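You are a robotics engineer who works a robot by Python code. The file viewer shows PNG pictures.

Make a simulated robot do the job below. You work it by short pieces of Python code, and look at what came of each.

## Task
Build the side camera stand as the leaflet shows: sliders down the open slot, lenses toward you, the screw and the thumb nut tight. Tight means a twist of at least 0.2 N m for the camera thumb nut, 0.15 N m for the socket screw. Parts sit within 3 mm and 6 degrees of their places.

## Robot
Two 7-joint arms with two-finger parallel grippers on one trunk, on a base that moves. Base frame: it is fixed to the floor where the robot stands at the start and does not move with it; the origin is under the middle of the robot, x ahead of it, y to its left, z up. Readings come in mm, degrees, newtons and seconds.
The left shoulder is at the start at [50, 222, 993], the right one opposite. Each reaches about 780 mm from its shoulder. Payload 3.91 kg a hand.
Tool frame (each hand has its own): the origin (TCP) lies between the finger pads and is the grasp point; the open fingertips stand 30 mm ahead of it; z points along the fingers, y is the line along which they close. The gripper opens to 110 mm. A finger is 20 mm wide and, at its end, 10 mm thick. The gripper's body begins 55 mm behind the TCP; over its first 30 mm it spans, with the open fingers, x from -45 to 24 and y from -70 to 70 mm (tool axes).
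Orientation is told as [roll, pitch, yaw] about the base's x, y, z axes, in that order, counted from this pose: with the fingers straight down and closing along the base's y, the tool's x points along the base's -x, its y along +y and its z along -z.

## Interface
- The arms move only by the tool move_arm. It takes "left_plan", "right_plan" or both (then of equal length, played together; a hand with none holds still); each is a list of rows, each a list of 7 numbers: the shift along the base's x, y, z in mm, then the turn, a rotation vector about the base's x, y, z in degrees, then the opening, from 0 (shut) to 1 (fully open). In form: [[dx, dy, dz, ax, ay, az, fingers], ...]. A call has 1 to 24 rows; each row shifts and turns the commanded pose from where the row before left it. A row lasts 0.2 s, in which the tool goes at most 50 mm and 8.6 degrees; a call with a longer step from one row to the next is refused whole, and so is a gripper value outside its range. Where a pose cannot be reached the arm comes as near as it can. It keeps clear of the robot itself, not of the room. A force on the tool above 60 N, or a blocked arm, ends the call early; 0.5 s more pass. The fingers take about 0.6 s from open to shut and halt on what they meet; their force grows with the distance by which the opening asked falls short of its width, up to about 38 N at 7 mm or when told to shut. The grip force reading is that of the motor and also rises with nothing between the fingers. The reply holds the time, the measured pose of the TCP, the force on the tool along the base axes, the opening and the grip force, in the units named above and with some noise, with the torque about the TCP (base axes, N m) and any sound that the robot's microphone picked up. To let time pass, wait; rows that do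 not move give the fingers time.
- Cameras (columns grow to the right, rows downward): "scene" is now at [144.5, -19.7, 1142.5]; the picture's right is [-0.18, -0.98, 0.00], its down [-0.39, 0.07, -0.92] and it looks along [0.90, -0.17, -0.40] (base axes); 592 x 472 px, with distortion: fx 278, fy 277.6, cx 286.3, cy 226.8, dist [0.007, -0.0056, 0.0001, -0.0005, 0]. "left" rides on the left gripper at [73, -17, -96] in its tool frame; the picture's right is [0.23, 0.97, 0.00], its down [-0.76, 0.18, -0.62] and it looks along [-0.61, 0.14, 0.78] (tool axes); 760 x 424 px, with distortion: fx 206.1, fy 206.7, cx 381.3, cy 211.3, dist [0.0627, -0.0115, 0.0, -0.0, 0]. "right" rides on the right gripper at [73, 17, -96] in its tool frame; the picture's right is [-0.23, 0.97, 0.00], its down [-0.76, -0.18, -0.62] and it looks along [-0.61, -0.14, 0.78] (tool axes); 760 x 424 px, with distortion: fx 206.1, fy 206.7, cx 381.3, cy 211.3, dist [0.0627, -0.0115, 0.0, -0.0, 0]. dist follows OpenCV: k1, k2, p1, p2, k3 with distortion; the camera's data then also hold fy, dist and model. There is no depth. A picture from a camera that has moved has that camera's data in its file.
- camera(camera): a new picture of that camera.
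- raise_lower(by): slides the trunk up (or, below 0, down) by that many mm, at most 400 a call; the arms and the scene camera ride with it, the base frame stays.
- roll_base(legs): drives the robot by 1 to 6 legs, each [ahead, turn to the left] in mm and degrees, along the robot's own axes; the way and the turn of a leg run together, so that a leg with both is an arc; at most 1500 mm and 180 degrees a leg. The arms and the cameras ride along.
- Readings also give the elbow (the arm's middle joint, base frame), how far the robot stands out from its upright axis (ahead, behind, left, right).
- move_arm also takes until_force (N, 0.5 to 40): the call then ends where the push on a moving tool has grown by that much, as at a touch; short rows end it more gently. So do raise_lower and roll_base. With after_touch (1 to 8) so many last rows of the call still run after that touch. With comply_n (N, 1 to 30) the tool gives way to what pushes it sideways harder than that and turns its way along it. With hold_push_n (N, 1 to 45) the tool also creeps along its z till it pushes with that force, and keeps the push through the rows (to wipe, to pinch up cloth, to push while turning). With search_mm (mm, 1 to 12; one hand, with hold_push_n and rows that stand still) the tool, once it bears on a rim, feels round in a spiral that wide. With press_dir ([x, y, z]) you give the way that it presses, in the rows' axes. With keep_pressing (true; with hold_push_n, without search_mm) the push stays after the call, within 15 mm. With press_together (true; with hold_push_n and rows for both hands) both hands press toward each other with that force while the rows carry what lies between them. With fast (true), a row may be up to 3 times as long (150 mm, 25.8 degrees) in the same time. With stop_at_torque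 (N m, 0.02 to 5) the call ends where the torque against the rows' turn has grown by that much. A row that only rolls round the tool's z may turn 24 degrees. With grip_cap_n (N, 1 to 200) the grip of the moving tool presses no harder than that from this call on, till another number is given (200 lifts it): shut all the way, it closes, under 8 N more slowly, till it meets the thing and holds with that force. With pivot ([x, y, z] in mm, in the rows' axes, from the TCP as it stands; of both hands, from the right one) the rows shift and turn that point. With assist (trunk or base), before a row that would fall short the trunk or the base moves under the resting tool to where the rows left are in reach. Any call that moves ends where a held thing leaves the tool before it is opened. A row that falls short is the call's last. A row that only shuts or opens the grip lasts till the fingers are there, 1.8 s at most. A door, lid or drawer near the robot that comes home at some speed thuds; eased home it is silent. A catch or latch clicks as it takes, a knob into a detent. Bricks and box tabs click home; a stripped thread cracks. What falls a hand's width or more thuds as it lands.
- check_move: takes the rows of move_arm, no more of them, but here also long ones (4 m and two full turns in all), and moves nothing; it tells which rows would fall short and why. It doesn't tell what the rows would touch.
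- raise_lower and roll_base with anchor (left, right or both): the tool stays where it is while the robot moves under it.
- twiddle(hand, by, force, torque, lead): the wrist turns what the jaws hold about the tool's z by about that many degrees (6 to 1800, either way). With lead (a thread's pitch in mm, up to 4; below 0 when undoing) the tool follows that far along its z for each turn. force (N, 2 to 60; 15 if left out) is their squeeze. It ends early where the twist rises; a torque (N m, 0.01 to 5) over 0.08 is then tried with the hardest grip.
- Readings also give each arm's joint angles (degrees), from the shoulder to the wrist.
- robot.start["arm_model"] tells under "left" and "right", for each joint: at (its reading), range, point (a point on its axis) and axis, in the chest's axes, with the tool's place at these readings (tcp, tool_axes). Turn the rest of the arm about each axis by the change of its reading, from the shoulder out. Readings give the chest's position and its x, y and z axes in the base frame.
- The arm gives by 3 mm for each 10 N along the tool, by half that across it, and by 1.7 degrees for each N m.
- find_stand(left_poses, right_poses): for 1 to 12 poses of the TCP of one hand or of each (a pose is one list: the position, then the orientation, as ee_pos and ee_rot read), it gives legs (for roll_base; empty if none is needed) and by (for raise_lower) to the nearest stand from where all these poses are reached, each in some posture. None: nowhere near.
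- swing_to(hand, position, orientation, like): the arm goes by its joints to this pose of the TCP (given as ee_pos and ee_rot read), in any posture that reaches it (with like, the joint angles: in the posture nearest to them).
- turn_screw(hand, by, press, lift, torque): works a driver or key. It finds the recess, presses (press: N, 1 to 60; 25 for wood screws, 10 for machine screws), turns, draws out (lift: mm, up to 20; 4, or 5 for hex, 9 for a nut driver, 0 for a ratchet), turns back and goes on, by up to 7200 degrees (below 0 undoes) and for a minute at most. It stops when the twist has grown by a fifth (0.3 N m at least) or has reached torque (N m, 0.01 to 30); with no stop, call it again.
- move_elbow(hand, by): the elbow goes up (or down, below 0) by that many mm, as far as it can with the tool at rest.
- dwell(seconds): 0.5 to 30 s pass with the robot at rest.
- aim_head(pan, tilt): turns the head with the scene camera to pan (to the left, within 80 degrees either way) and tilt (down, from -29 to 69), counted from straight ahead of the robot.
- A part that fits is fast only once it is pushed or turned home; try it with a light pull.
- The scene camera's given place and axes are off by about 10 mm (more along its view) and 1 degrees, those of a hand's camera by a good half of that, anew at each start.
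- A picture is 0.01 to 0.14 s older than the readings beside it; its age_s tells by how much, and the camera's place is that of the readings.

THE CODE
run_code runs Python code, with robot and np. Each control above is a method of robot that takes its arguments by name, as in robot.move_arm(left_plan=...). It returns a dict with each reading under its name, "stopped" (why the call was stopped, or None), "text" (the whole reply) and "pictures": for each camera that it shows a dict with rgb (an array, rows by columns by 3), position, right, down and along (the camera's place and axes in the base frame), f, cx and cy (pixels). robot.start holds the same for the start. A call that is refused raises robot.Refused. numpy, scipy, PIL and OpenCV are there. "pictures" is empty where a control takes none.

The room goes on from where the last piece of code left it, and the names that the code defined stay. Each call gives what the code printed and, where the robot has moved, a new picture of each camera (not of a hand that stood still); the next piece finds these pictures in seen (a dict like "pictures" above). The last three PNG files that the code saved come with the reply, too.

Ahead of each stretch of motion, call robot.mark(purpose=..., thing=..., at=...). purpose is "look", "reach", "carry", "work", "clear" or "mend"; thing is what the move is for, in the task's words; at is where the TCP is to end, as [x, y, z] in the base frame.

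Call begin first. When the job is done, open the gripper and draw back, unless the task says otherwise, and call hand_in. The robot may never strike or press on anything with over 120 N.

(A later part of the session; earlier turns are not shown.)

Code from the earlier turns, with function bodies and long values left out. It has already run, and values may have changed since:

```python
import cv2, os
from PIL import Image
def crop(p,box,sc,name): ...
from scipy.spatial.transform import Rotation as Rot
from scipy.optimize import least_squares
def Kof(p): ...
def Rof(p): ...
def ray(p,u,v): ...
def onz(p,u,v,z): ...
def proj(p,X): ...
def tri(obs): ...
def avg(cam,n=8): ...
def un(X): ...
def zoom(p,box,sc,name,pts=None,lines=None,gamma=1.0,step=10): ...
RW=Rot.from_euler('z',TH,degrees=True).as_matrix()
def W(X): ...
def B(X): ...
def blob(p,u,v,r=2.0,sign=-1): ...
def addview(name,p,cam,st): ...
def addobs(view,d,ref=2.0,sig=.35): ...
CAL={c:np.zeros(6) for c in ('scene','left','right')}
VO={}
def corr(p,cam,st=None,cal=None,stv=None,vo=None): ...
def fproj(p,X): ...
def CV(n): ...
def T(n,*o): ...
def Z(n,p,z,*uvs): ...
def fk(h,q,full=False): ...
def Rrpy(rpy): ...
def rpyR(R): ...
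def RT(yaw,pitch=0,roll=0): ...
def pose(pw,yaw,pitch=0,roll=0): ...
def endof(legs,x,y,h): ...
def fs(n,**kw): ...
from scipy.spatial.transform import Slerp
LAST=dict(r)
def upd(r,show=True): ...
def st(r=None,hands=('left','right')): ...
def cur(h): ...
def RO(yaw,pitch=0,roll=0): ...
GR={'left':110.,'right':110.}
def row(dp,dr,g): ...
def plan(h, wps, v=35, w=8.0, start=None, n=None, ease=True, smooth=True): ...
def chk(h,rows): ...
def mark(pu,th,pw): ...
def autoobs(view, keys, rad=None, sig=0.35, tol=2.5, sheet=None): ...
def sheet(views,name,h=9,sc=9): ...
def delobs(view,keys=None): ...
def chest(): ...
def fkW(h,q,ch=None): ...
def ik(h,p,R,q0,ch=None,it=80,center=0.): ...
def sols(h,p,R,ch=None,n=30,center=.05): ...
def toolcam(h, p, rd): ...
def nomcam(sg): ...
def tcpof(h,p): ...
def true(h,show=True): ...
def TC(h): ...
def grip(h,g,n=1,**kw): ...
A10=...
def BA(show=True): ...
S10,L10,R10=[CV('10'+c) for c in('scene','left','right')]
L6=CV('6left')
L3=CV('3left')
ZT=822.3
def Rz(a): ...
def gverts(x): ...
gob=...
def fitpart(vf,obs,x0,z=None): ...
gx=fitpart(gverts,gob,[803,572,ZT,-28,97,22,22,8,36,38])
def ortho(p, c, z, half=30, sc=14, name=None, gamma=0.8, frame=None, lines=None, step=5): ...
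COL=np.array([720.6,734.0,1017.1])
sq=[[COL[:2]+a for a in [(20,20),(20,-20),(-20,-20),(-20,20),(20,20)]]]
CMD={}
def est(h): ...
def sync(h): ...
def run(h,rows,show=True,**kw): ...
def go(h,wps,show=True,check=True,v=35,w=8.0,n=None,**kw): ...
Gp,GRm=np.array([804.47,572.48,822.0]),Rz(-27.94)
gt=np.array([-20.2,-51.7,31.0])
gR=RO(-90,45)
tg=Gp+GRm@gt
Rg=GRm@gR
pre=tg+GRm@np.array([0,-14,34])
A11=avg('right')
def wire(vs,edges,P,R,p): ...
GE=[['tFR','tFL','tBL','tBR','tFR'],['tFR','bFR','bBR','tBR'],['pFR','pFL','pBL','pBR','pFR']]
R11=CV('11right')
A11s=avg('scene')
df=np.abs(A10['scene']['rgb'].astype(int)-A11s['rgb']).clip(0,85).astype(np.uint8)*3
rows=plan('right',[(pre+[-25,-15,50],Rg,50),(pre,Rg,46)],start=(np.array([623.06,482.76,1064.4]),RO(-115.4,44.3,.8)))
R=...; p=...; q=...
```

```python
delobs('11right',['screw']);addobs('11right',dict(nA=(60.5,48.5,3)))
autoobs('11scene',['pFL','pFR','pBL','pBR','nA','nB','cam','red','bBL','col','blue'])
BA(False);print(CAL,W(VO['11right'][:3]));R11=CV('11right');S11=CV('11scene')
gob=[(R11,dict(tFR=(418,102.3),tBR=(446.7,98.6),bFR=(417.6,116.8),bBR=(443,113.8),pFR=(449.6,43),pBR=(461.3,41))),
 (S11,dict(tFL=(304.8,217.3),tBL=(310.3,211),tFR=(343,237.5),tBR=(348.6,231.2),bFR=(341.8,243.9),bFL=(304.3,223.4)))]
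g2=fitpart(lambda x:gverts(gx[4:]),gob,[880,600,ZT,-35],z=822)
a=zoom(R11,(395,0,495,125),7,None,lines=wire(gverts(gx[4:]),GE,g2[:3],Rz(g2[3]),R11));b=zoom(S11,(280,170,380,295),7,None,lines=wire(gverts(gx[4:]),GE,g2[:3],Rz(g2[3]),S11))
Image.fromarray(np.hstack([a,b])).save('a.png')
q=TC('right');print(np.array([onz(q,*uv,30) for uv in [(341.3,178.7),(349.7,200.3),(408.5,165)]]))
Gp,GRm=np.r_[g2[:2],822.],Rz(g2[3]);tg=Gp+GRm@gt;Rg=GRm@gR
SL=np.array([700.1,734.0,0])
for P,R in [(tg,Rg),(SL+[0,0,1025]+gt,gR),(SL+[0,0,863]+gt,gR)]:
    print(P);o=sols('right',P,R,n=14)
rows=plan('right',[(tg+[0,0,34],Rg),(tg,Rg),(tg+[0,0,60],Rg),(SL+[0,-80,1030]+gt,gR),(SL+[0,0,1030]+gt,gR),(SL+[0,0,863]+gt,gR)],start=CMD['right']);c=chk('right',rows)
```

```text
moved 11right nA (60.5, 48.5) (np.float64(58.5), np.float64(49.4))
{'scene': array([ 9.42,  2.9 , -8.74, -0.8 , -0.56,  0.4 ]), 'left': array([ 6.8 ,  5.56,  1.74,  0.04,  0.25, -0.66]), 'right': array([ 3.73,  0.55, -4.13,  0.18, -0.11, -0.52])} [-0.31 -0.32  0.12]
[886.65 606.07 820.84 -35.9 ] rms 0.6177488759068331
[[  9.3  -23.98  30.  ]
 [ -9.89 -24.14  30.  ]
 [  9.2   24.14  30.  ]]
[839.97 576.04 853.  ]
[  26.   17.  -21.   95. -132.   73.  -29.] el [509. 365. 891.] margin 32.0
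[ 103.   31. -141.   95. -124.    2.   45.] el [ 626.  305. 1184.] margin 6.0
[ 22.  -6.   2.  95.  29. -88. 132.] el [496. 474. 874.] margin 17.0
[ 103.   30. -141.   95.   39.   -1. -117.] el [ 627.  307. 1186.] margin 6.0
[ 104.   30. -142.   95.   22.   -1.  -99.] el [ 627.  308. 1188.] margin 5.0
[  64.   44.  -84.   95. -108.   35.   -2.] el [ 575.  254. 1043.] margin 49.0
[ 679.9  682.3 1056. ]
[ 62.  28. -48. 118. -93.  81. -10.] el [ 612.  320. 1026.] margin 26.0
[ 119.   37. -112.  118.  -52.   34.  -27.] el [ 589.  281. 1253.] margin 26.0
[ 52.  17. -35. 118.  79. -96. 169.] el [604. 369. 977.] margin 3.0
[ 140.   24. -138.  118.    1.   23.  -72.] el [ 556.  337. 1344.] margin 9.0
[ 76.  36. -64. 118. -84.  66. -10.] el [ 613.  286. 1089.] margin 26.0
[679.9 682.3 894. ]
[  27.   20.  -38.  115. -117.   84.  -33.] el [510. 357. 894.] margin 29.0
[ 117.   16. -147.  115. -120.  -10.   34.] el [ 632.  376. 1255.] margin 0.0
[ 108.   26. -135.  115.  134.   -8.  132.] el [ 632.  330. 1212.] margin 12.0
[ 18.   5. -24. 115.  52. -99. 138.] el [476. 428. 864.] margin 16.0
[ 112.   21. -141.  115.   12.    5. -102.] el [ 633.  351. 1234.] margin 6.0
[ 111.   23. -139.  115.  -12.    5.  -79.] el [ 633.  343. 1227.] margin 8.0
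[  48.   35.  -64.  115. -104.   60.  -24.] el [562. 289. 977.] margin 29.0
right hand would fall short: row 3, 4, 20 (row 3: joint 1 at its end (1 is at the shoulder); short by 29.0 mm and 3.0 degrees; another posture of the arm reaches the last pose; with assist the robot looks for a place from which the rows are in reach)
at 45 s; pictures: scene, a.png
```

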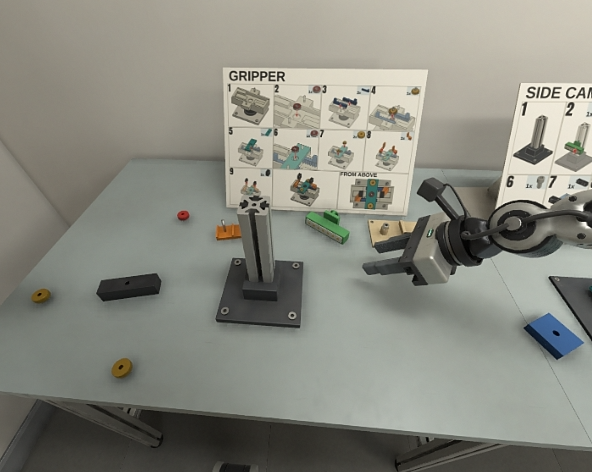

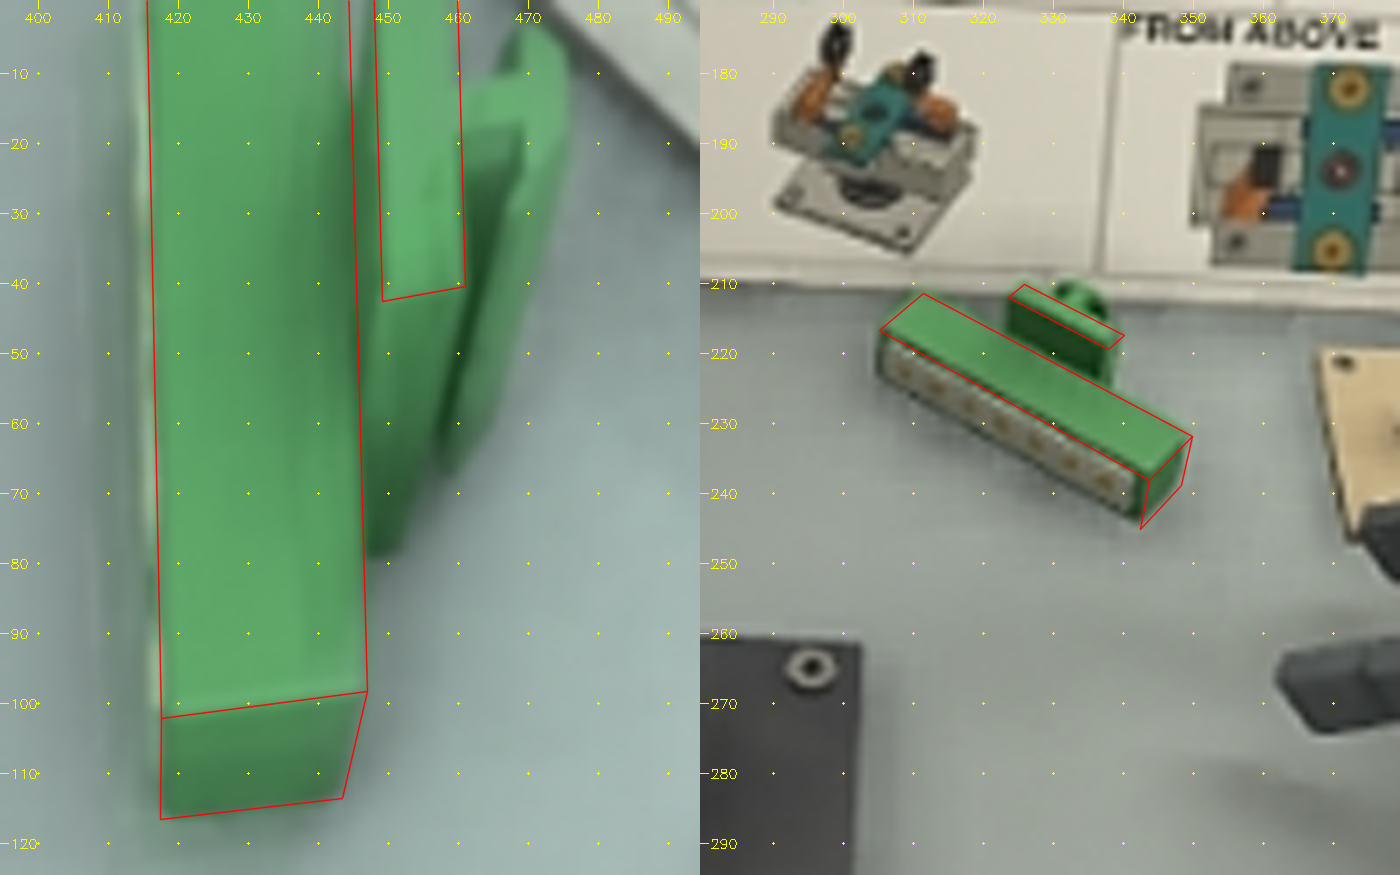

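```python
def sim(h,rows,dz=0,every=2,q=None,start=None):
    c,Rc=chest();p,R=start or CMD[h];q=np.array(LAST[h+'_joint angles'] if q is None else q,float)
    for k in np.linspace(0,1,8): q,e,el=ik(h,p,R,q,(c+[0,0,dz*k],Rc))
    ch=(c+[0,0,dz],Rc)
    for i,a in enumerate(rows):
        p=p+W(a[:3]);R=Rot.from_rotvec(W(a[3:6]),degrees=True).as_matrix()@R;q0=q;q,e,el=ik(h,p,R,q,ch)
        a_,Ra,pts,ax=fkW(h,q,ch);J=np.vstack([np.cross(ax,a_-pts).T/200,ax.T])
        if i%every==0 or i==len(rows)-1: print(i,p.round(0),q.round(0),'el',el.round(0),'err',round(e,1),'dq',abs(q-q0).max().round(1),'sv',np.linalg.svd(J)[1][-1].round(2))
    return q
for dz in(-90,-130):
    print(dz);sim('right',rows,dz)
```

```text
-90
0 [771. 533. 887.] [-48. 135.  30. 117. -39.  12. -40.] el [ 541.  242. 1184.] err 0.0 dq 3.3 sv 0.29
2 [825. 567. 881.] [-54. 147.  33. 106. -34.   8. -34.] el [ 583.  293. 1187.] err 0.0 dq 5.5 sv 0.31
4 [840. 576. 882.] [-57. 147.  38. 103. -48.  10. -20.] el [ 591.  294. 1175.] err 2.9 dq 5.3 sv 0.24
6 [816. 580. 935.] [-52. 142.  43. 106. -47.  20. -23.] el [ 567.  273. 1188.] err 0.0 dq 7.5 sv 0.28
8 [766. 588. 982.] [-49. 135.  51. 112. -44.  32. -31.] el [ 543.  246. 1187.] err 0.0 dq 6.1 sv 0.34
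10 [ 715.  597. 1029.] [-46. 131.  59. 115. -37.  44. -37.] el [ 525.  232. 1188.] err 0.0 dq 5.7 sv 0.41
12 [ 682.  627. 1059.] [-45. 135.  65. 114. -32.  48. -39.] el [ 531.  246. 1201.] err 0.0 dq 3.3 sv 0.46
14 [ 680.  676. 1044.] [-47. 144.  65. 114. -33.  40. -35.] el [ 556.  284. 1216.] err 0.0 dq 4.2 sv 0.43
16 [680. 682. 981.] [-52. 146.  60. 118. -38.  30. -36.] el [ 575.  293. 1200.] err 0.0 dq 5.1 sv 0.37
18 [680. 682. 911.] [-61. 147.  56. 119. -49.  22. -34.] el [ 599.  298. 1166.] err 1.1 dq 7.9 sv 0.29
19 [680. 682. 894.] [-64. 147.  56. 119. -54.  21. -32.] el [ 605.  298. 1152.] err 0.7 dq 5.1 sv 0.26
-130
0 [771. 533. 887.] [-41. 135.  30. 117. -37.  17. -38.] el [ 523.  240. 1161.] err 0.0 dq 3.2 sv 0.32
2 [825. 567. 881.] [-48. 146.  34. 107. -33.  13. -32.] el [ 567.  290. 1167.] err 0.0 dq 5.5 sv 0.33
4 [840. 576. 882.] [-52. 147.  38. 103. -42.  15. -23.] el [ 578.  294. 1157.] err 0.6 dq 2.0 sv 0.29
6 [816. 580. 935.] [-46. 142.  43. 105. -40.  25. -26.] el [ 554.  275. 1169.] err 0.0 dq 7.1 sv 0.33
8 [766. 588. 982.] [-43. 136.  51. 109. -37.  37. -33.] el [ 530.  251. 1167.] err 0.0 dq 6.0 sv 0.38
10 [ 715.  597. 1029.] [-40. 133.  58. 111. -31.  48. -39.] el [ 514.  239. 1169.] err 0.0 dq 5.7 sv 0.45
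12 [ 682.  627. 1059.] [-39. 137.  64. 110. -26.  53. -41.] el [ 519.  254. 1182.] err 0.0 dq 3.2 sv 0.48
14 [ 680.  676. 1044.] [-41. 145.  65. 110. -26.  45. -38.] el [ 541.  289. 1196.] err 0.0 dq 4.1 sv 0.47
16 [680. 682. 981.] [-46. 146.  60. 115. -31.  35. -39.] el [ 559.  294. 1181.] err 0.0 dq 5.2 sv 0.42
18 [680. 682. 911.] [-54. 147.  56. 119. -39.  26. -39.] el [ 583.  298. 1153.] err 0.7 dq 6.0 sv 0.35
19 [680. 682. 894.] [-57. 147.  56. 119. -44.  24. -37.] el [ 590.  298. 1142.] err 0.6 dq 4.3 sv 0.33
at 45 s; pictures: none, as the robot has not moved
```

```python
HP=np.array([[x,y,30] for x in(-10,10) for y in(-35,35)]+[[x,y,z] for x in(-45,24) for y in(-70,70) for z in(-55,-110)]+[[90,17,-96]])
def swingsim(h,q0,q1,n=11):
    for k in np.linspace(0,1,n):
        p,R,pts,ax=fkW(h,np.array(q0)+(np.array(q1)-q0)*k);H=HP@R.T+p
        print(round(k,1),p.round(0),'z',R[:,2],'min z',H[:,2].min().round(0),'max X',H[:,0].max().round(0),'max Y',H[:,1].max().round(0),'el',pts[3].round(0))
q0=np.array(LAST['right_joint angles'])
for P in ([800,545,930],[815,550,910]):
  for seed in ([64,44,-84,100,-108,35,-2],[90,44,-110,105,-80,20,-20]):
    q1,e,el=ik('right',np.array(P,float),Rg,seed);print(P,q1.round(0),e);swingsim('right',q0,q1)
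```

```text
[800, 545, 930] [  70.   56.  -81.  111. -104.   43.    2.] 0.0008118356243179039
0.0 [754. 524. 887.] z [ 0.33  0.63 -0.71] min z 858.0 max X 806.0 max Y 566.0 el [ 565.  234. 1216.]
0.1 [773. 441. 911.] z [ 0.44  0.52 -0.73] min z 880.0 max X 819.0 max Y 483.0 el [ 517.  206. 1237.]
0.2 [775. 373. 930.] z [ 0.52  0.43 -0.73] min z 898.0 max X 820.0 max Y 416.0 el [ 469.  182. 1239.]
0.3 [766. 327. 936.] z [ 0.58  0.39 -0.72] min z 905.0 max X 810.0 max Y 372.0 el [ 427.  164. 1223.]
0.4 [757. 307. 930.] z [ 0.6   0.38 -0.7 ] min z 901.0 max X 800.0 max Y 354.0 el [ 398.  152. 1193.]
0.5 [754. 312. 918.] z [ 0.6   0.41 -0.68] min z 888.0 max X 796.0 max Y 358.0 el [ 386.  146. 1155.]
0.6 [759. 341. 905.] z [ 0.59  0.47 -0.66] min z 874.0 max X 801.0 max Y 387.0 el [ 392.  147. 1117.]
0.7 [770. 386. 900.] z [ 0.55  0.53 -0.65] min z 867.0 max X 813.0 max Y 433.0 el [ 416.  155. 1085.]
0.8 [782. 441. 903.] z [ 0.49  0.58 -0.64] min z 870.0 max X 826.0 max Y 488.0 el [ 453.  168. 1066.]
0.9 [792. 497. 914.] z [ 0.44  0.6  -0.66] min z 883.0 max X 837.0 max Y 543.0 el [ 497.  187. 1064.]
1.0 [800. 545. 930.] z [ 0.41  0.57 -0.71] min z 902.0 max X 845.0 max Y 588.0 el [ 542.  210. 1081.]
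[800, 545, 930] [ 102.   52. -121.  111.  -97.   23.    9.] 0.0014003772508877235
0.0 [754. 524. 887.] z [ 0.33  0.63 -0.71] min z 858.0 max X 806.0 max Y 566.0 el [ 565.  234. 1216.]
0.1 [778. 423. 915.] z [ 0.48  0.49 -0.73] min z 883.0 max X 824.0 max Y 466.0 el [ 510.  204. 1243.]
0.2 [777. 344. 935.] z [ 0.59  0.39 -0.71] min z 903.0 max X 822.0 max Y 389.0 el [ 455.  179. 1245.]
0.3 [765. 298. 938.] z [ 0.66  0.34 -0.67] min z 909.0 max X 808.0 max Y 349.0 el [ 410.  160. 1223.]
0.4 [757. 289. 926.] z [ 0.69  0.36 -0.63] min z 897.0 max X 798.0 max Y 338.0 el [ 384.  149. 1186.]
0.5 [759. 314. 909.] z [ 0.69  0.42 -0.59] min z 878.0 max X 800.0 max Y 360.0 el [ 382.  146. 1144.]
0.6 [769. 366. 900.] z [ 0.65  0.52 -0.55] min z 866.0 max X 811.0 max Y 412.0 el [ 403.  149. 1109.]
0.7 [781. 429. 901.] z [ 0.58  0.62 -0.53] min z 866.0 max X 824.0 max Y 476.0 el [ 442.  160. 1090.]
0.8 [788. 490. 909.] z [ 0.5   0.67 -0.55] min z 875.0 max X 831.0 max Y 537.0 el [ 488.  176. 1094.]
0.9 [792. 532. 919.] z [ 0.43  0.66 -0.61] min z 887.0 max X 836.0 max Y 578.0 el [ 532.  196. 1122.]
1.0 [800. 545. 930.] z [ 0.41  0.57 -0.71] min z 902.0 max X 845.0 max Y 588.0 el [ 562.  221. 1172.]
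[815, 550, 910] [  69.   53.  -81.  106. -105.   41.   -0.] 0.00041750803896916175
0.0 [754. 524. 887.] z [ 0.33  0.63 -0.71] min z 858.0 max X 806.0 max Y 566.0 el [ 565.  234. 1216.]
0.1 [776. 437. 911.] z [ 0.45  0.51 -0.73] min z 879.0 max X 821.0 max Y 479.0 el [ 516.  205. 1236.]
0.2 [778. 365. 928.] z [ 0.54  0.42 -0.73] min z 895.0 max X 824.0 max Y 408.0 el [ 468.  180. 1237.]
0.3 [770. 316. 932.] z [ 0.59  0.37 -0.72] min z 900.0 max X 814.0 max Y 363.0 el [ 426.  162. 1219.]
0.4 [761. 294. 923.] z [ 0.62  0.36 -0.7 ] min z 894.0 max X 804.0 max Y 343.0 el [ 397.  151. 1187.]
0.5 [758. 300. 906.] z [ 0.62  0.39 -0.68] min z 877.0 max X 800.0 max Y 346.0 el [ 386.  146. 1147.]
0.6 [765. 330. 890.] z [ 0.6   0.45 -0.66] min z 859.0 max X 807.0 max Y 376.0 el [ 394.  148. 1107.]
0.7 [778. 379. 882.] z [ 0.56  0.52 -0.64] min z 849.0 max X 821.0 max Y 426.0 el [ 420.  158. 1074.]
0.8 [793. 438. 883.] z [ 0.5   0.58 -0.64] min z 851.0 max X 836.0 max Y 485.0 el [ 459.  173. 1055.]
0.9 [805. 498. 894.] z [ 0.45  0.6  -0.66] min z 862.0 max X 850.0 max Y 544.0 el [ 505.  195. 1054.]
1.0 [815. 550. 910.] z [ 0.41  0.57 -0.71] min z 882.0 max X 860.0 max Y 593.0 el [ 552.  221. 1072.]
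[815, 550, 910] [  99.   49. -120.  106.  -96.   21.    7.] 0.0010743679245894104
0.0 [754. 524. 887.] z [ 0.33  0.63 -0.71] min z 858.0 max X 806.0 max Y 566.0 el [ 565.  234. 1216.]
0.1 [780. 419. 913.] z [ 0.49  0.48 -0.73] min z 882.0 max X 826.0 max Y 462.0 el [ 510.  203. 1242.]
0.2 [780. 337. 932.] z [ 0.6   0.38 -0.7 ] min z 900.0 max X 824.0 max Y 383.0 el [ 454.  177. 1241.]
0.3 [768. 289. 931.] z [ 0.67  0.33 -0.67] min z 902.0 max X 810.0 max Y 341.0 el [ 410.  159. 1218.]
0.4 [759. 279. 915.] z [ 0.7   0.34 -0.63] min z 886.0 max X 800.0 max Y 329.0 el [ 385.  148. 1179.]
0.5 [762. 305. 895.] z [ 0.69  0.41 -0.59] min z 863.0 max X 803.0 max Y 350.0 el [ 385.  146. 1136.]
0.6 [775. 358. 882.] z [ 0.66  0.51 -0.56] min z 847.0 max X 816.0 max Y 404.0 el [ 408.  151. 1099.]
0.7 [789. 425. 880.] z [ 0.59  0.6  -0.54] min z 845.0 max X 831.0 max Y 472.0 el [ 448.  163. 1080.]
0.8 [798. 489. 888.] z [ 0.5   0.66 -0.55] min z 853.0 max X 841.0 max Y 536.0 el [ 497.  182. 1084.]
0.9 [804. 535. 898.] z [ 0.43  0.66 -0.62] min z 865.0 max X 848.0 max Y 581.0 el [ 543.  205. 1112.]
1.0 [815. 550. 910.] z [ 0.41  0.57 -0.71] min z 882.0 max X 860.0 max Y 593.0 el [ 575.  233. 1162.]
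at 45 s; pictures: none, as the robot has not moved
```

```python
P=np.array([800.,535,945]);q1,e,el=ik('right',P,Rg,[64,50,-76,105,-104,45,0]);print(q1,el)
mark("mend","green light bar (reach its new place)",tg)
try:
    r=robot.swing_to(hand='right',position=B(P).tolist(),orientation=rpyR(RW@Rg).tolist(),like=q1.tolist());upd(r);CMD['right']=(P,Rg);true('right')
except robot.Refused as ex: print('refused',ex)
```

```text
[  66.83   56.95  -73.49  111.89 -102.15   46.67   -0.76] [ 534.18  206.21 1075.24]
t 50.0 stopped None base [314.29 665.49] 0.6 chest [ 313.87  666.19 1140.2 ] {}
  l p [ 636.95 1016.99 1144.1 ] rpy [  -0.1   -0.1 -179.2] F [-0.28 -0.14 -0.2 ] M [ 0.   -0.01 -0.01] gap 20.8 37.8 
     q [  0.9 122.   18.7 112.5 -53.1  93.6  29.1] el [ 375.69 1134.41 1305.4 ]
  r p [799.56 535.02 945.5 ] rpy [  -0.2   44.9 -126.1] F [-0.14 -0.42 -0.8 ] M [0.02 0.01 0.02] gap 46.7 0.2 
     q [  64.9   56.9  -71.1  112.1 -102.5   47.8   -1. ] el [ 534.27  207.51 1068.2 ]
   cam-tcp [799.63 534.37 944.27] [   0.05   44.95 -125.86] diff [ 0.07 -0.65 -1.23]
at 50 s; pictures: scene, right
```

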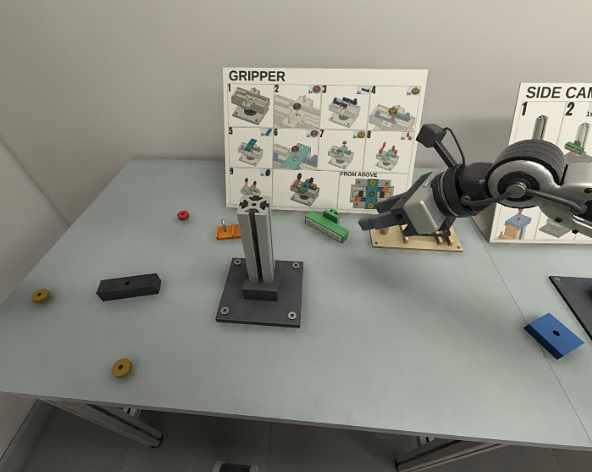

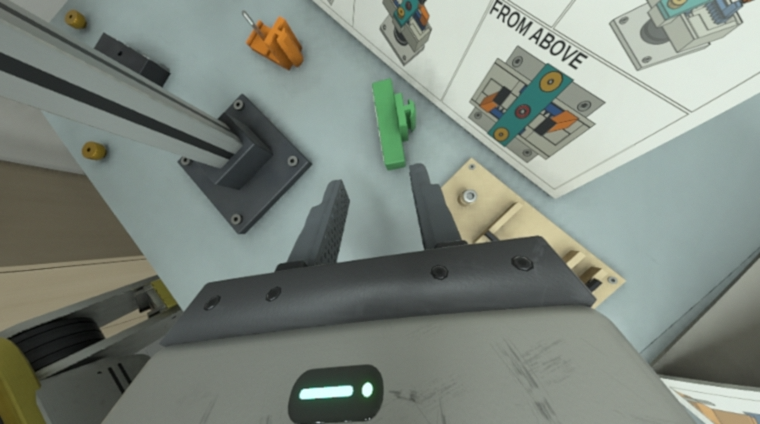

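```python
def plan(h,wps,v=30,w=7.5,start=None,n=None,ramp=(3,4)):
    p,R=start or CMD[h];g=GR[h];Ps=[np.array(p,float)];Rs=[R];Gs=[g];Ts=[0]
    for a in wps:
        p2=np.array(a[0],float);R2=Rs[-1] if a[1] is None else a[1];g2=Gs[-1] if len(a)<3 or a[2] is None else a[2];vv=a[3] if len(a)>3 else v
        Ts.append(Ts[-1]+max(np.linalg.norm(p2-Ps[-1])/vv,np.degrees(Rot.from_matrix(R2@Rs[-1].T).magnitude())/w,.01));Ps.append(p2);Rs.append(R2);Gs.append(g2)
    Ts=np.array(Ts);Ps=np.array(Ps);sl=Slerp(Ts,Rot.from_matrix(np.array(Rs)))
    prof=lambda m:np.minimum(1,np.minimum((np.arange(m)+1)/ramp[0],(m-np.arange(m))/ramp[1]))
    m=n or 1
    while n is None and prof(m).sum()<Ts[-1]: m+=1
    wt=prof(m);t=np.r_[0,np.cumsum(wt)]/wt.sum()*Ts[-1];t[-1]=Ts[-1]
    P=np.array([np.interp(t,Ts,Ps[:,i]) for i in range(3)]).T
    if m>4 and len(wps)>1: P[2:-2]=(P[1:-3]+2*P[2:-2]+P[3:-1])/4
    RR=sl(t);G=np.interp(t,Ts,Gs)
    return [row(P[i+1]-P[i],(RR[i+1]*RR[i].inv()).as_rotvec(degrees=True),G[i+1]) for i in range(m)]
def go(h,wps,show=True,check=True,v=35,w=8.0,n=None,ramp=(3,4),**kw):
    rows=plan(h,wps,v=v,w=w,n=n,ramp=ramp)
    if check:
        c=chk(h,rows)
        if 'every row' not in c['text']: raise RuntimeError('not in reach')
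    return run(h,rows,show,**kw)
def shot(name,cam,keys=(),**kw):
    p=avg(cam);addview(name,p,cam,2)
    if keys: autoobs(name,keys,**kw)
    return CV(name)
R12=shot('12right','right',['pFL','pFR','pBR','pBL','bBL','nA','nB','cam'])
sheet(['12right'],'b.png');BA(['12right','11right']);R12=CV('12right')
g2[2]=822
zoom(R12,(350,70,450,180),9,'a.png',lines=wire(gverts(gx[4:]),GE,g2[:3],Rz(g2[3]),R12))
zoom(R12,(230,0,320,80),12,'c.png')
```

```text
11right rms 0.08 [-0.31 -0.35  0.06] [ 0.01  0.02 -0.04] []
12right rms 0.09 [-0.07  0.08  0.21] [0.04 0.01 0.08] []
scene [ 9.4   2.89 -8.74 -0.8  -0.55  0.41] +- [0.69 1.03 1.11 0.08 0.07 0.07]
left [ 6.78  5.47  1.72  0.03  0.24 -0.65] +- [0.52 0.93 1.16 0.08 0.07 0.07]
right [ 3.72  0.57 -4.19  0.18 -0.12 -0.53] +- [0.55 0.61 1.33 0.07 0.06 0.08]
pFR [659.72 678.12 835.98] +- [0.43 0.37 1.24]
pFL [659.68 790.01 835.99] +- [0.44 0.37 1.24]
pBR [761.68 678.15 835.99] +- [0.47 0.4  1.24]
pBL [761.63 790.05 835.98] +- [0.46 0.42 1.24]
col [ 720.73  733.91 1017.15] +- [0.44 0.42 1.28]
red [890.48 944.59 833.98] +- [0.52 0.53 1.33]
cam [693.62 971.47 845.66] +- [0.51 0.45 1.27]
nA [561.82 919.22 833.78] +- [0.47 0.42 1.27]
nB [ 666.47 1123.76  833.77] +- [0.59 0.58 1.27]
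bFR [838.75 352.18 826.54] +- [0.67 0.67 1.34]
bFL [838.69 516.23 826.54] +- [0.62 0.51 1.34]
bBL [902.62 516.22 826.55] +- [0.68 0.56 1.34]
bBR [902.8  352.07 826.54] +- [0.8  0.75 1.34]
blue [661.94 269.88 834.78] +- [0.67 0.69 1.35]
be1 [641.01 173.83 841.74] +- [0.78 0.84 1.43]
be2 [641.01 103.75 841.74] +- [0.79 0.94 1.43]
qFL [608.67 201.2  826.89] +- [0.75 0.76 1.39]
qBL [772.92 200.9  826.89] +- [0.78 0.91 1.39]
screw [871.58 495.2  848.75] +- [0.87 0.9  1.59]
puFL [1010.17 1053.79  888.57] +- [0.83 0.83 1.7 ]
puFR [1031.75 1051.15  888.49] +- [1.35 1.12 2.64]
puBL [1007.07 1030.3   887.02] +- [0.91 1.22 2.84]
at 50 s; pictures: b.png, a.png, c.png
```

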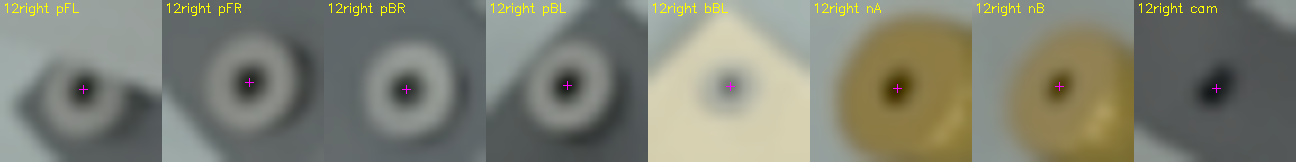

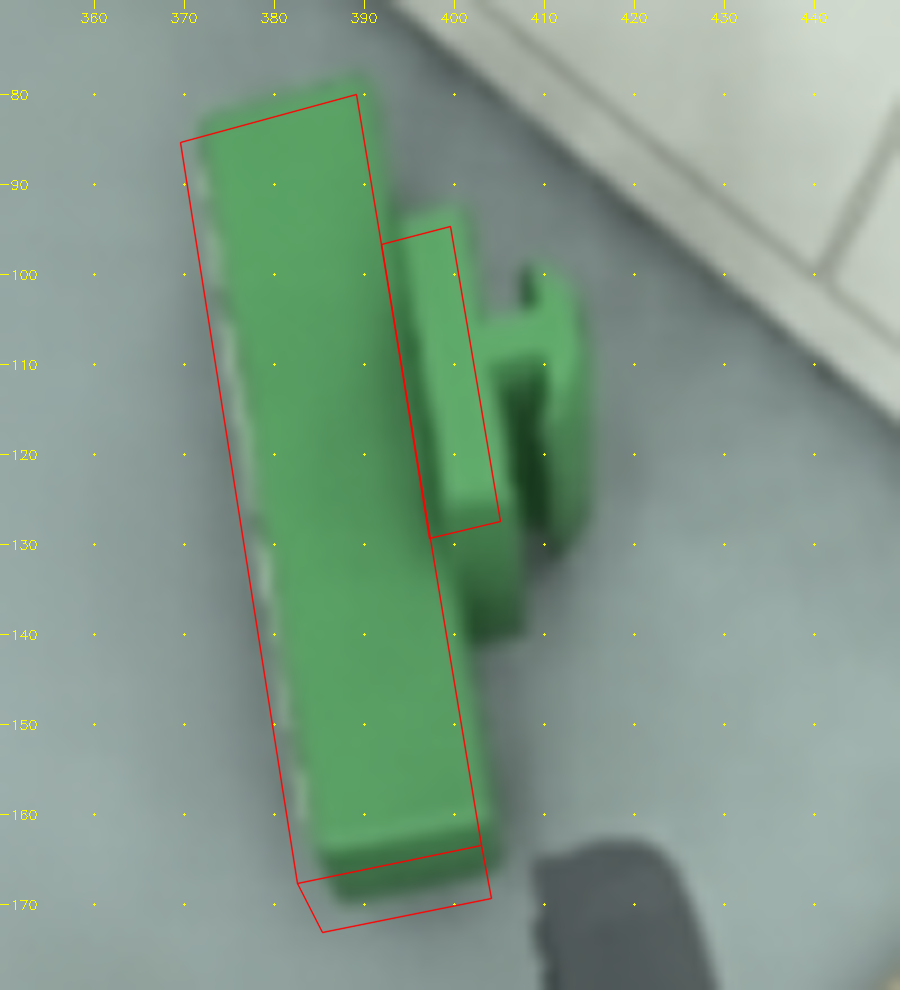

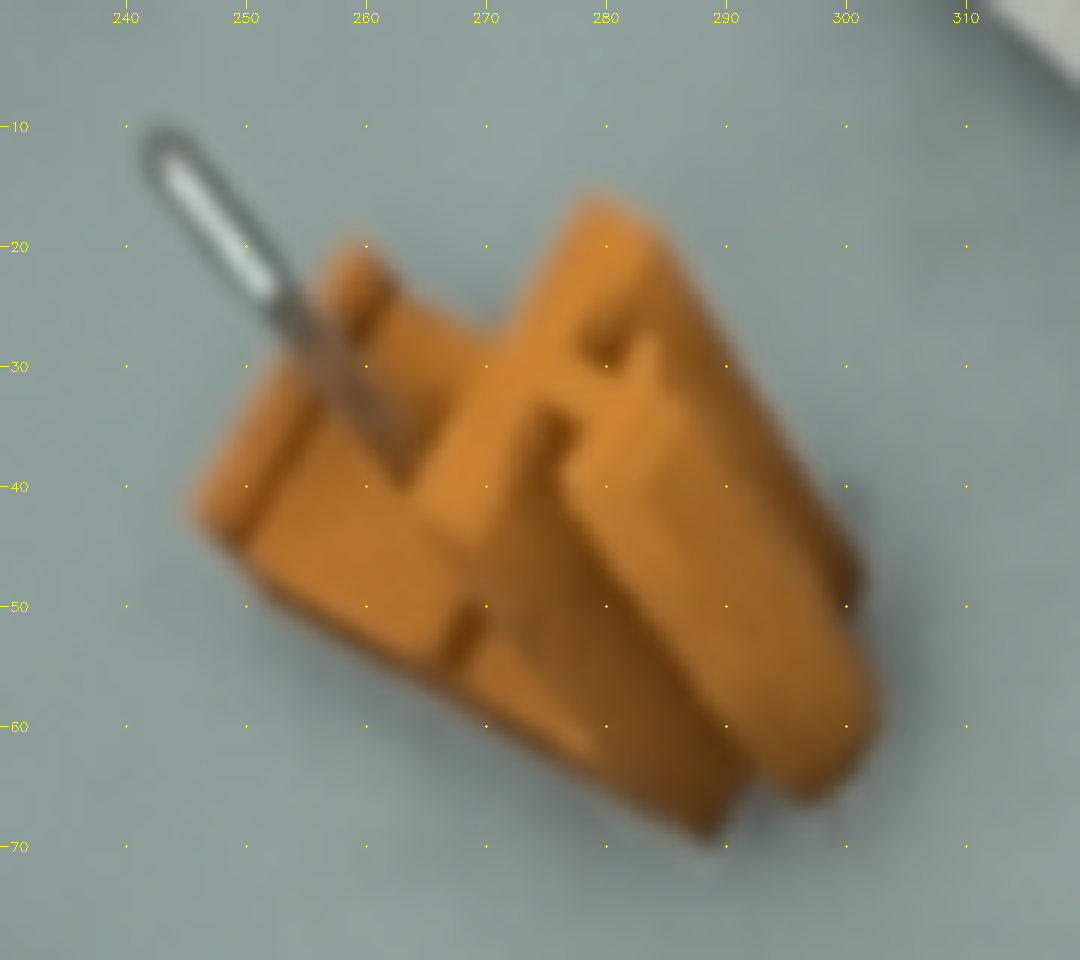

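```python
S12=shot('12scene','scene',['pFL','pFR','pBL','pBR','nA','nB','cam','red','col','blue'])
gob=[(R12,dict(tFL=(371.3,82.7),tBL=(390.8,77.3),tFR=(384.5,164.3),tBR=(404.8,160),bFR=(386.8,170.3),bBR=(405.7,166.2),pFL=(394,93.7),pBL=(401.5,92),pFR=(399.3,126.2),pBR=(407,124.5)))]
g2=fitpart(lambda x:gverts(gx[4:]),gob,[880,600,ZT,-35],z=822.3)
a=zoom(R12,(350,70,450,180),7,None,lines=wire(gverts(gx[4:]),GE,g2[:3],Rz(g2[3]),R12));b=zoom(S12,(280,170,380,280),7,None,lines=wire(gverts(gx[4:]),GE,g2[:3],Rz(g2[3]),S12))
Image.fromarray(np.hstack([a,b])).save('a.png')
Gp,GRm=np.r_[g2[:2],822.5],Rz(g2[3]);tg=Gp+GRm@gt;Rg=GRm@gR;print(tg)
mark("reach","green light bar",tg)
r=go('right',[(tg+GRm@np.array([0,-16,34]),Rg,46,22),(tg,Rg,42,9)],ramp=(2,3))
R13=shot('13right','right',['pFL','pFR','pBR','pBL','bBL'])
zoom(R13,(300,20,480,220),5,'b.png',lines=wire(gverts(gx[4:]),GE,g2[:3],Rz(g2[3]),R13))
```

```text
[890.41 607.   821.86 -35.89] rms 0.24944590117473836
[843.74 576.96 853.5 ]
every row is in reach
t 52.2 stopped None base [314.29 665.49] 0.6 chest [ 313.87  666.19 1140.2 ] {"right joints allow a turn about the tool's z of": [220.0, -260.0]}
  r p [845.16 577.4  852.5 ] rpy [  -0.3   44.9 -126.1] F [ 0.   -0.42  0.6 ] M [-0.02  0.02  0.05] gap 43.2 0.0 
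     q [  58.4   42.5  -75.1   94.3 -109.    39.9   -5.8] el [ 565.47  258.8  1024.6 ]
     cmd [843.74 576.96 853.5 ] [   0.     45.   -125.89] read-cmd [ 1.43  0.44 -1.  ] cam-cmd [-0.75 -0.59 -0.97] [0.04 0.23 0.14]
skip 13right pFL
at 52 s; pictures: scene, right, a.png, b.png
```

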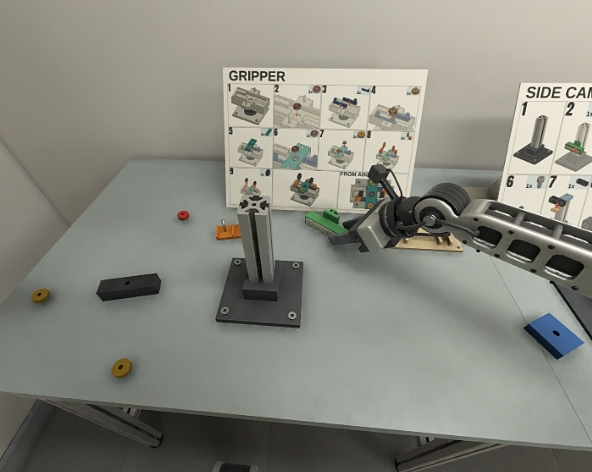

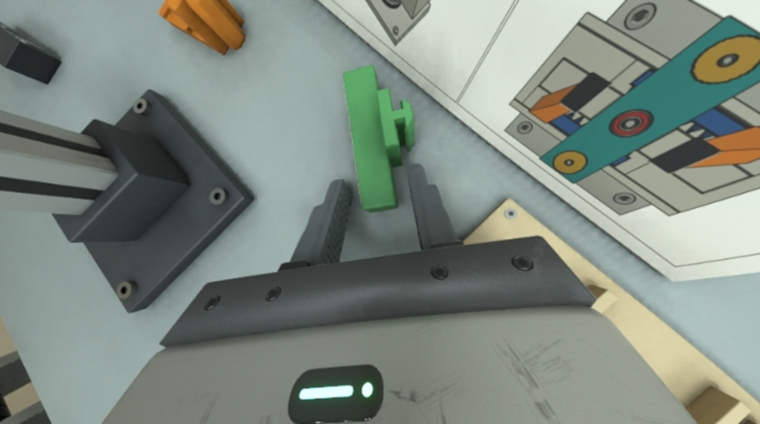

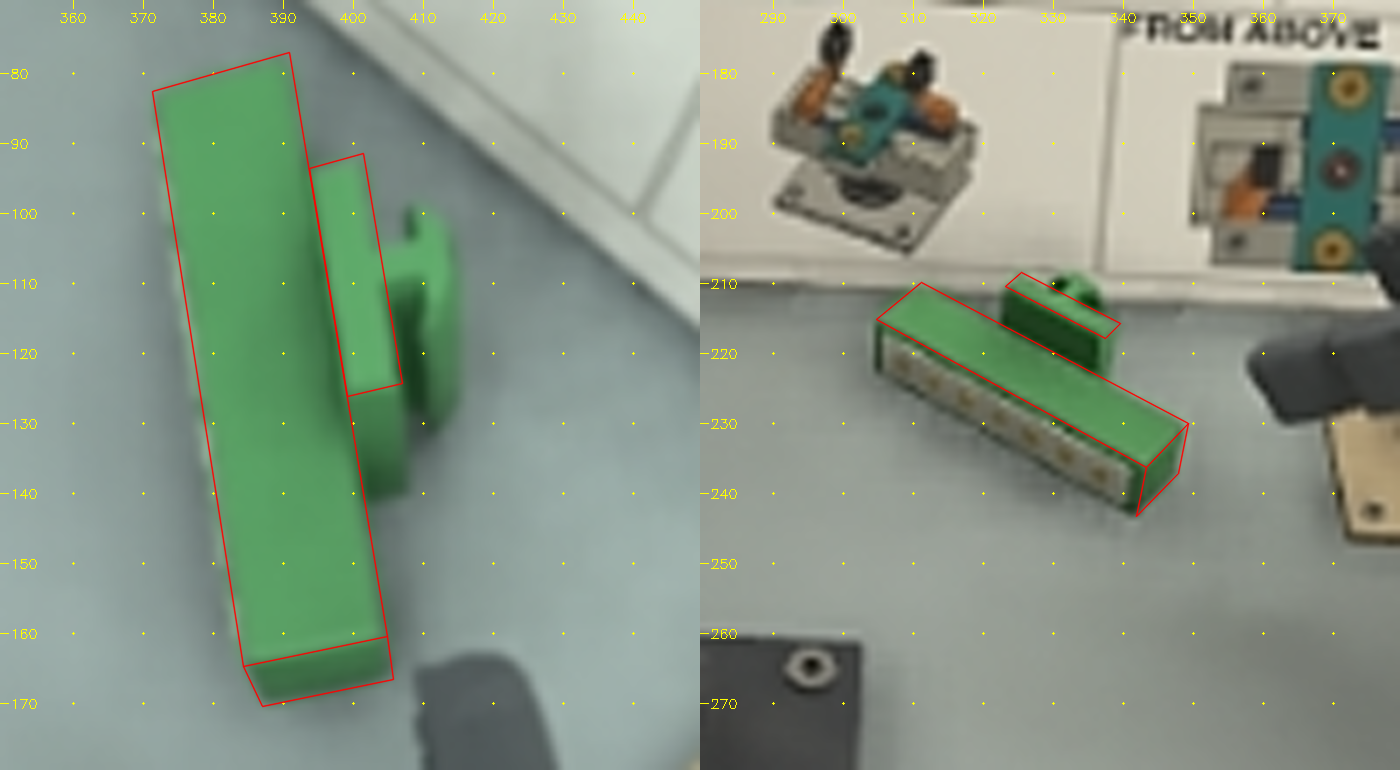

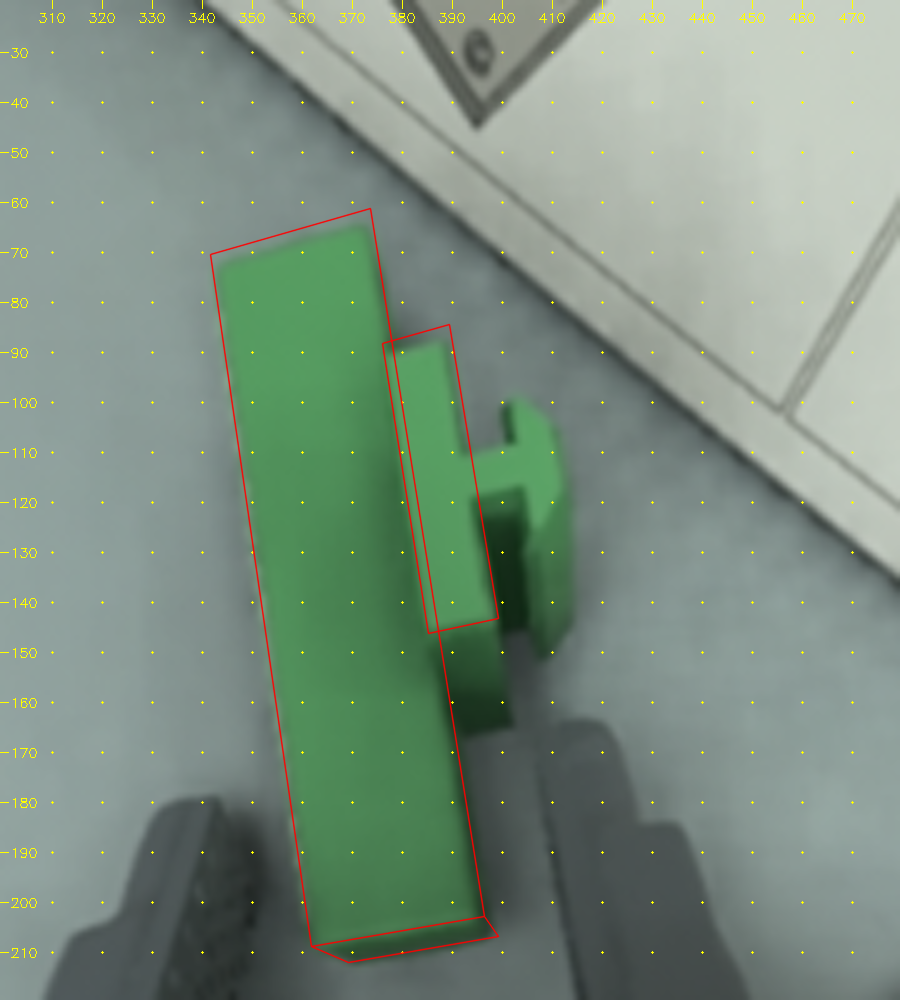

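```python
r=grip('right',0)
R14=shot('14right','right',['pFR','pBR','pBL','bBL'])
SL=np.array([700.2,734.0,0]);ZC=1017.2
hov=SL+[0,0,ZC+9]+gt
mark("carry","green light bar",SL+[0,0,863]+gt)
r=go('right',[(tg+[-2,-3,25],Rg,0,14),(tg+[-70,-5,150],Rz(-18)@gR,0,32),(hov+[12,-75,18],gR,0,30),(hov+[0,-20,8],gR,0,20),(hov,gR,0,10)],ramp=(2,3))
R15=shot('15right','right',['pFL','pBR','pBL','nA','nB','cam','red','col','bFL','bBL'],tol=3);sheet(['13right','14right','15right'],'b.png',h=12,sc=7)
Image.fromarray(np.hstack([zoom(R14,(330,50,430,220),6,None),zoom(R15,(330,50,470,220),6,None)])).save('a.png')
S15=shot('15scene','scene',['pFL','pFR','pBL','pBR','nA','nB','cam','red'])
zoom(S15,(200,150,340,260),9,'c.png')
```

```text
t 52.7 stopped None base [314.29 665.49] 0.6 chest [ 313.87  666.19 1140.2 ] {'left_mean force': [-0.24, 0.4, -0.08], 'right_mean force': [-0.18, 0.09, 0.04], "right joints allow a turn about the tool's z of": [220.0, -260.0]}
  r p [845.16 577.54 852.3 ] rpy [  -0.3   44.9 -126. ] F [ 0.28  0.   -0.3 ] M [-0.01  0.04  0.  ] gap 22.4 38.2 
     q [  58.4   42.5  -75.1   94.3 -109.    39.8   -5.9] el [ 565.47  258.8  1024.6 ]
     cmd [843.74 576.96 853.5 ] [   0.     45.   -125.89] read-cmd [ 1.43  0.59 -1.2 ] cam-cmd [-0.8  -0.48 -1.16] [0.06 0.22 0.16]
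every row is in reach
t 56.6 stopped None base [314.29 665.49] 0.6 chest [ 314.92  666.83 1139.6 ] {"right joints allow a turn about the tool's z of": [270.0, -160.0]}
  r p [ 680.15  680.77 1058.7 ] rpy [  0.   44.9 -89.8] F [ 0.43 -0.42  0.  ] M [-0.05  0.02 -0.03] gap 22.4 38.4 
     q [ 80.   37.5 -68.3 118.6 -81.8  63.2 -10.7] el [ 615.92  279.21 1106.7 ]
     cmd [ 680.   682.3 1057.2] [  0.  45. -90.] read-cmd [ 0.15 -1.53  1.5 ] cam-cmd [-0.12 -1.   -0.17] [ 0.01 -0.25  0.2 ]
skip 15right pFL
skip 15right pBL
skip 15right bFL
skip 15right bBL
at 57 s; pictures: scene, right, b.png, a.png, c.png
```

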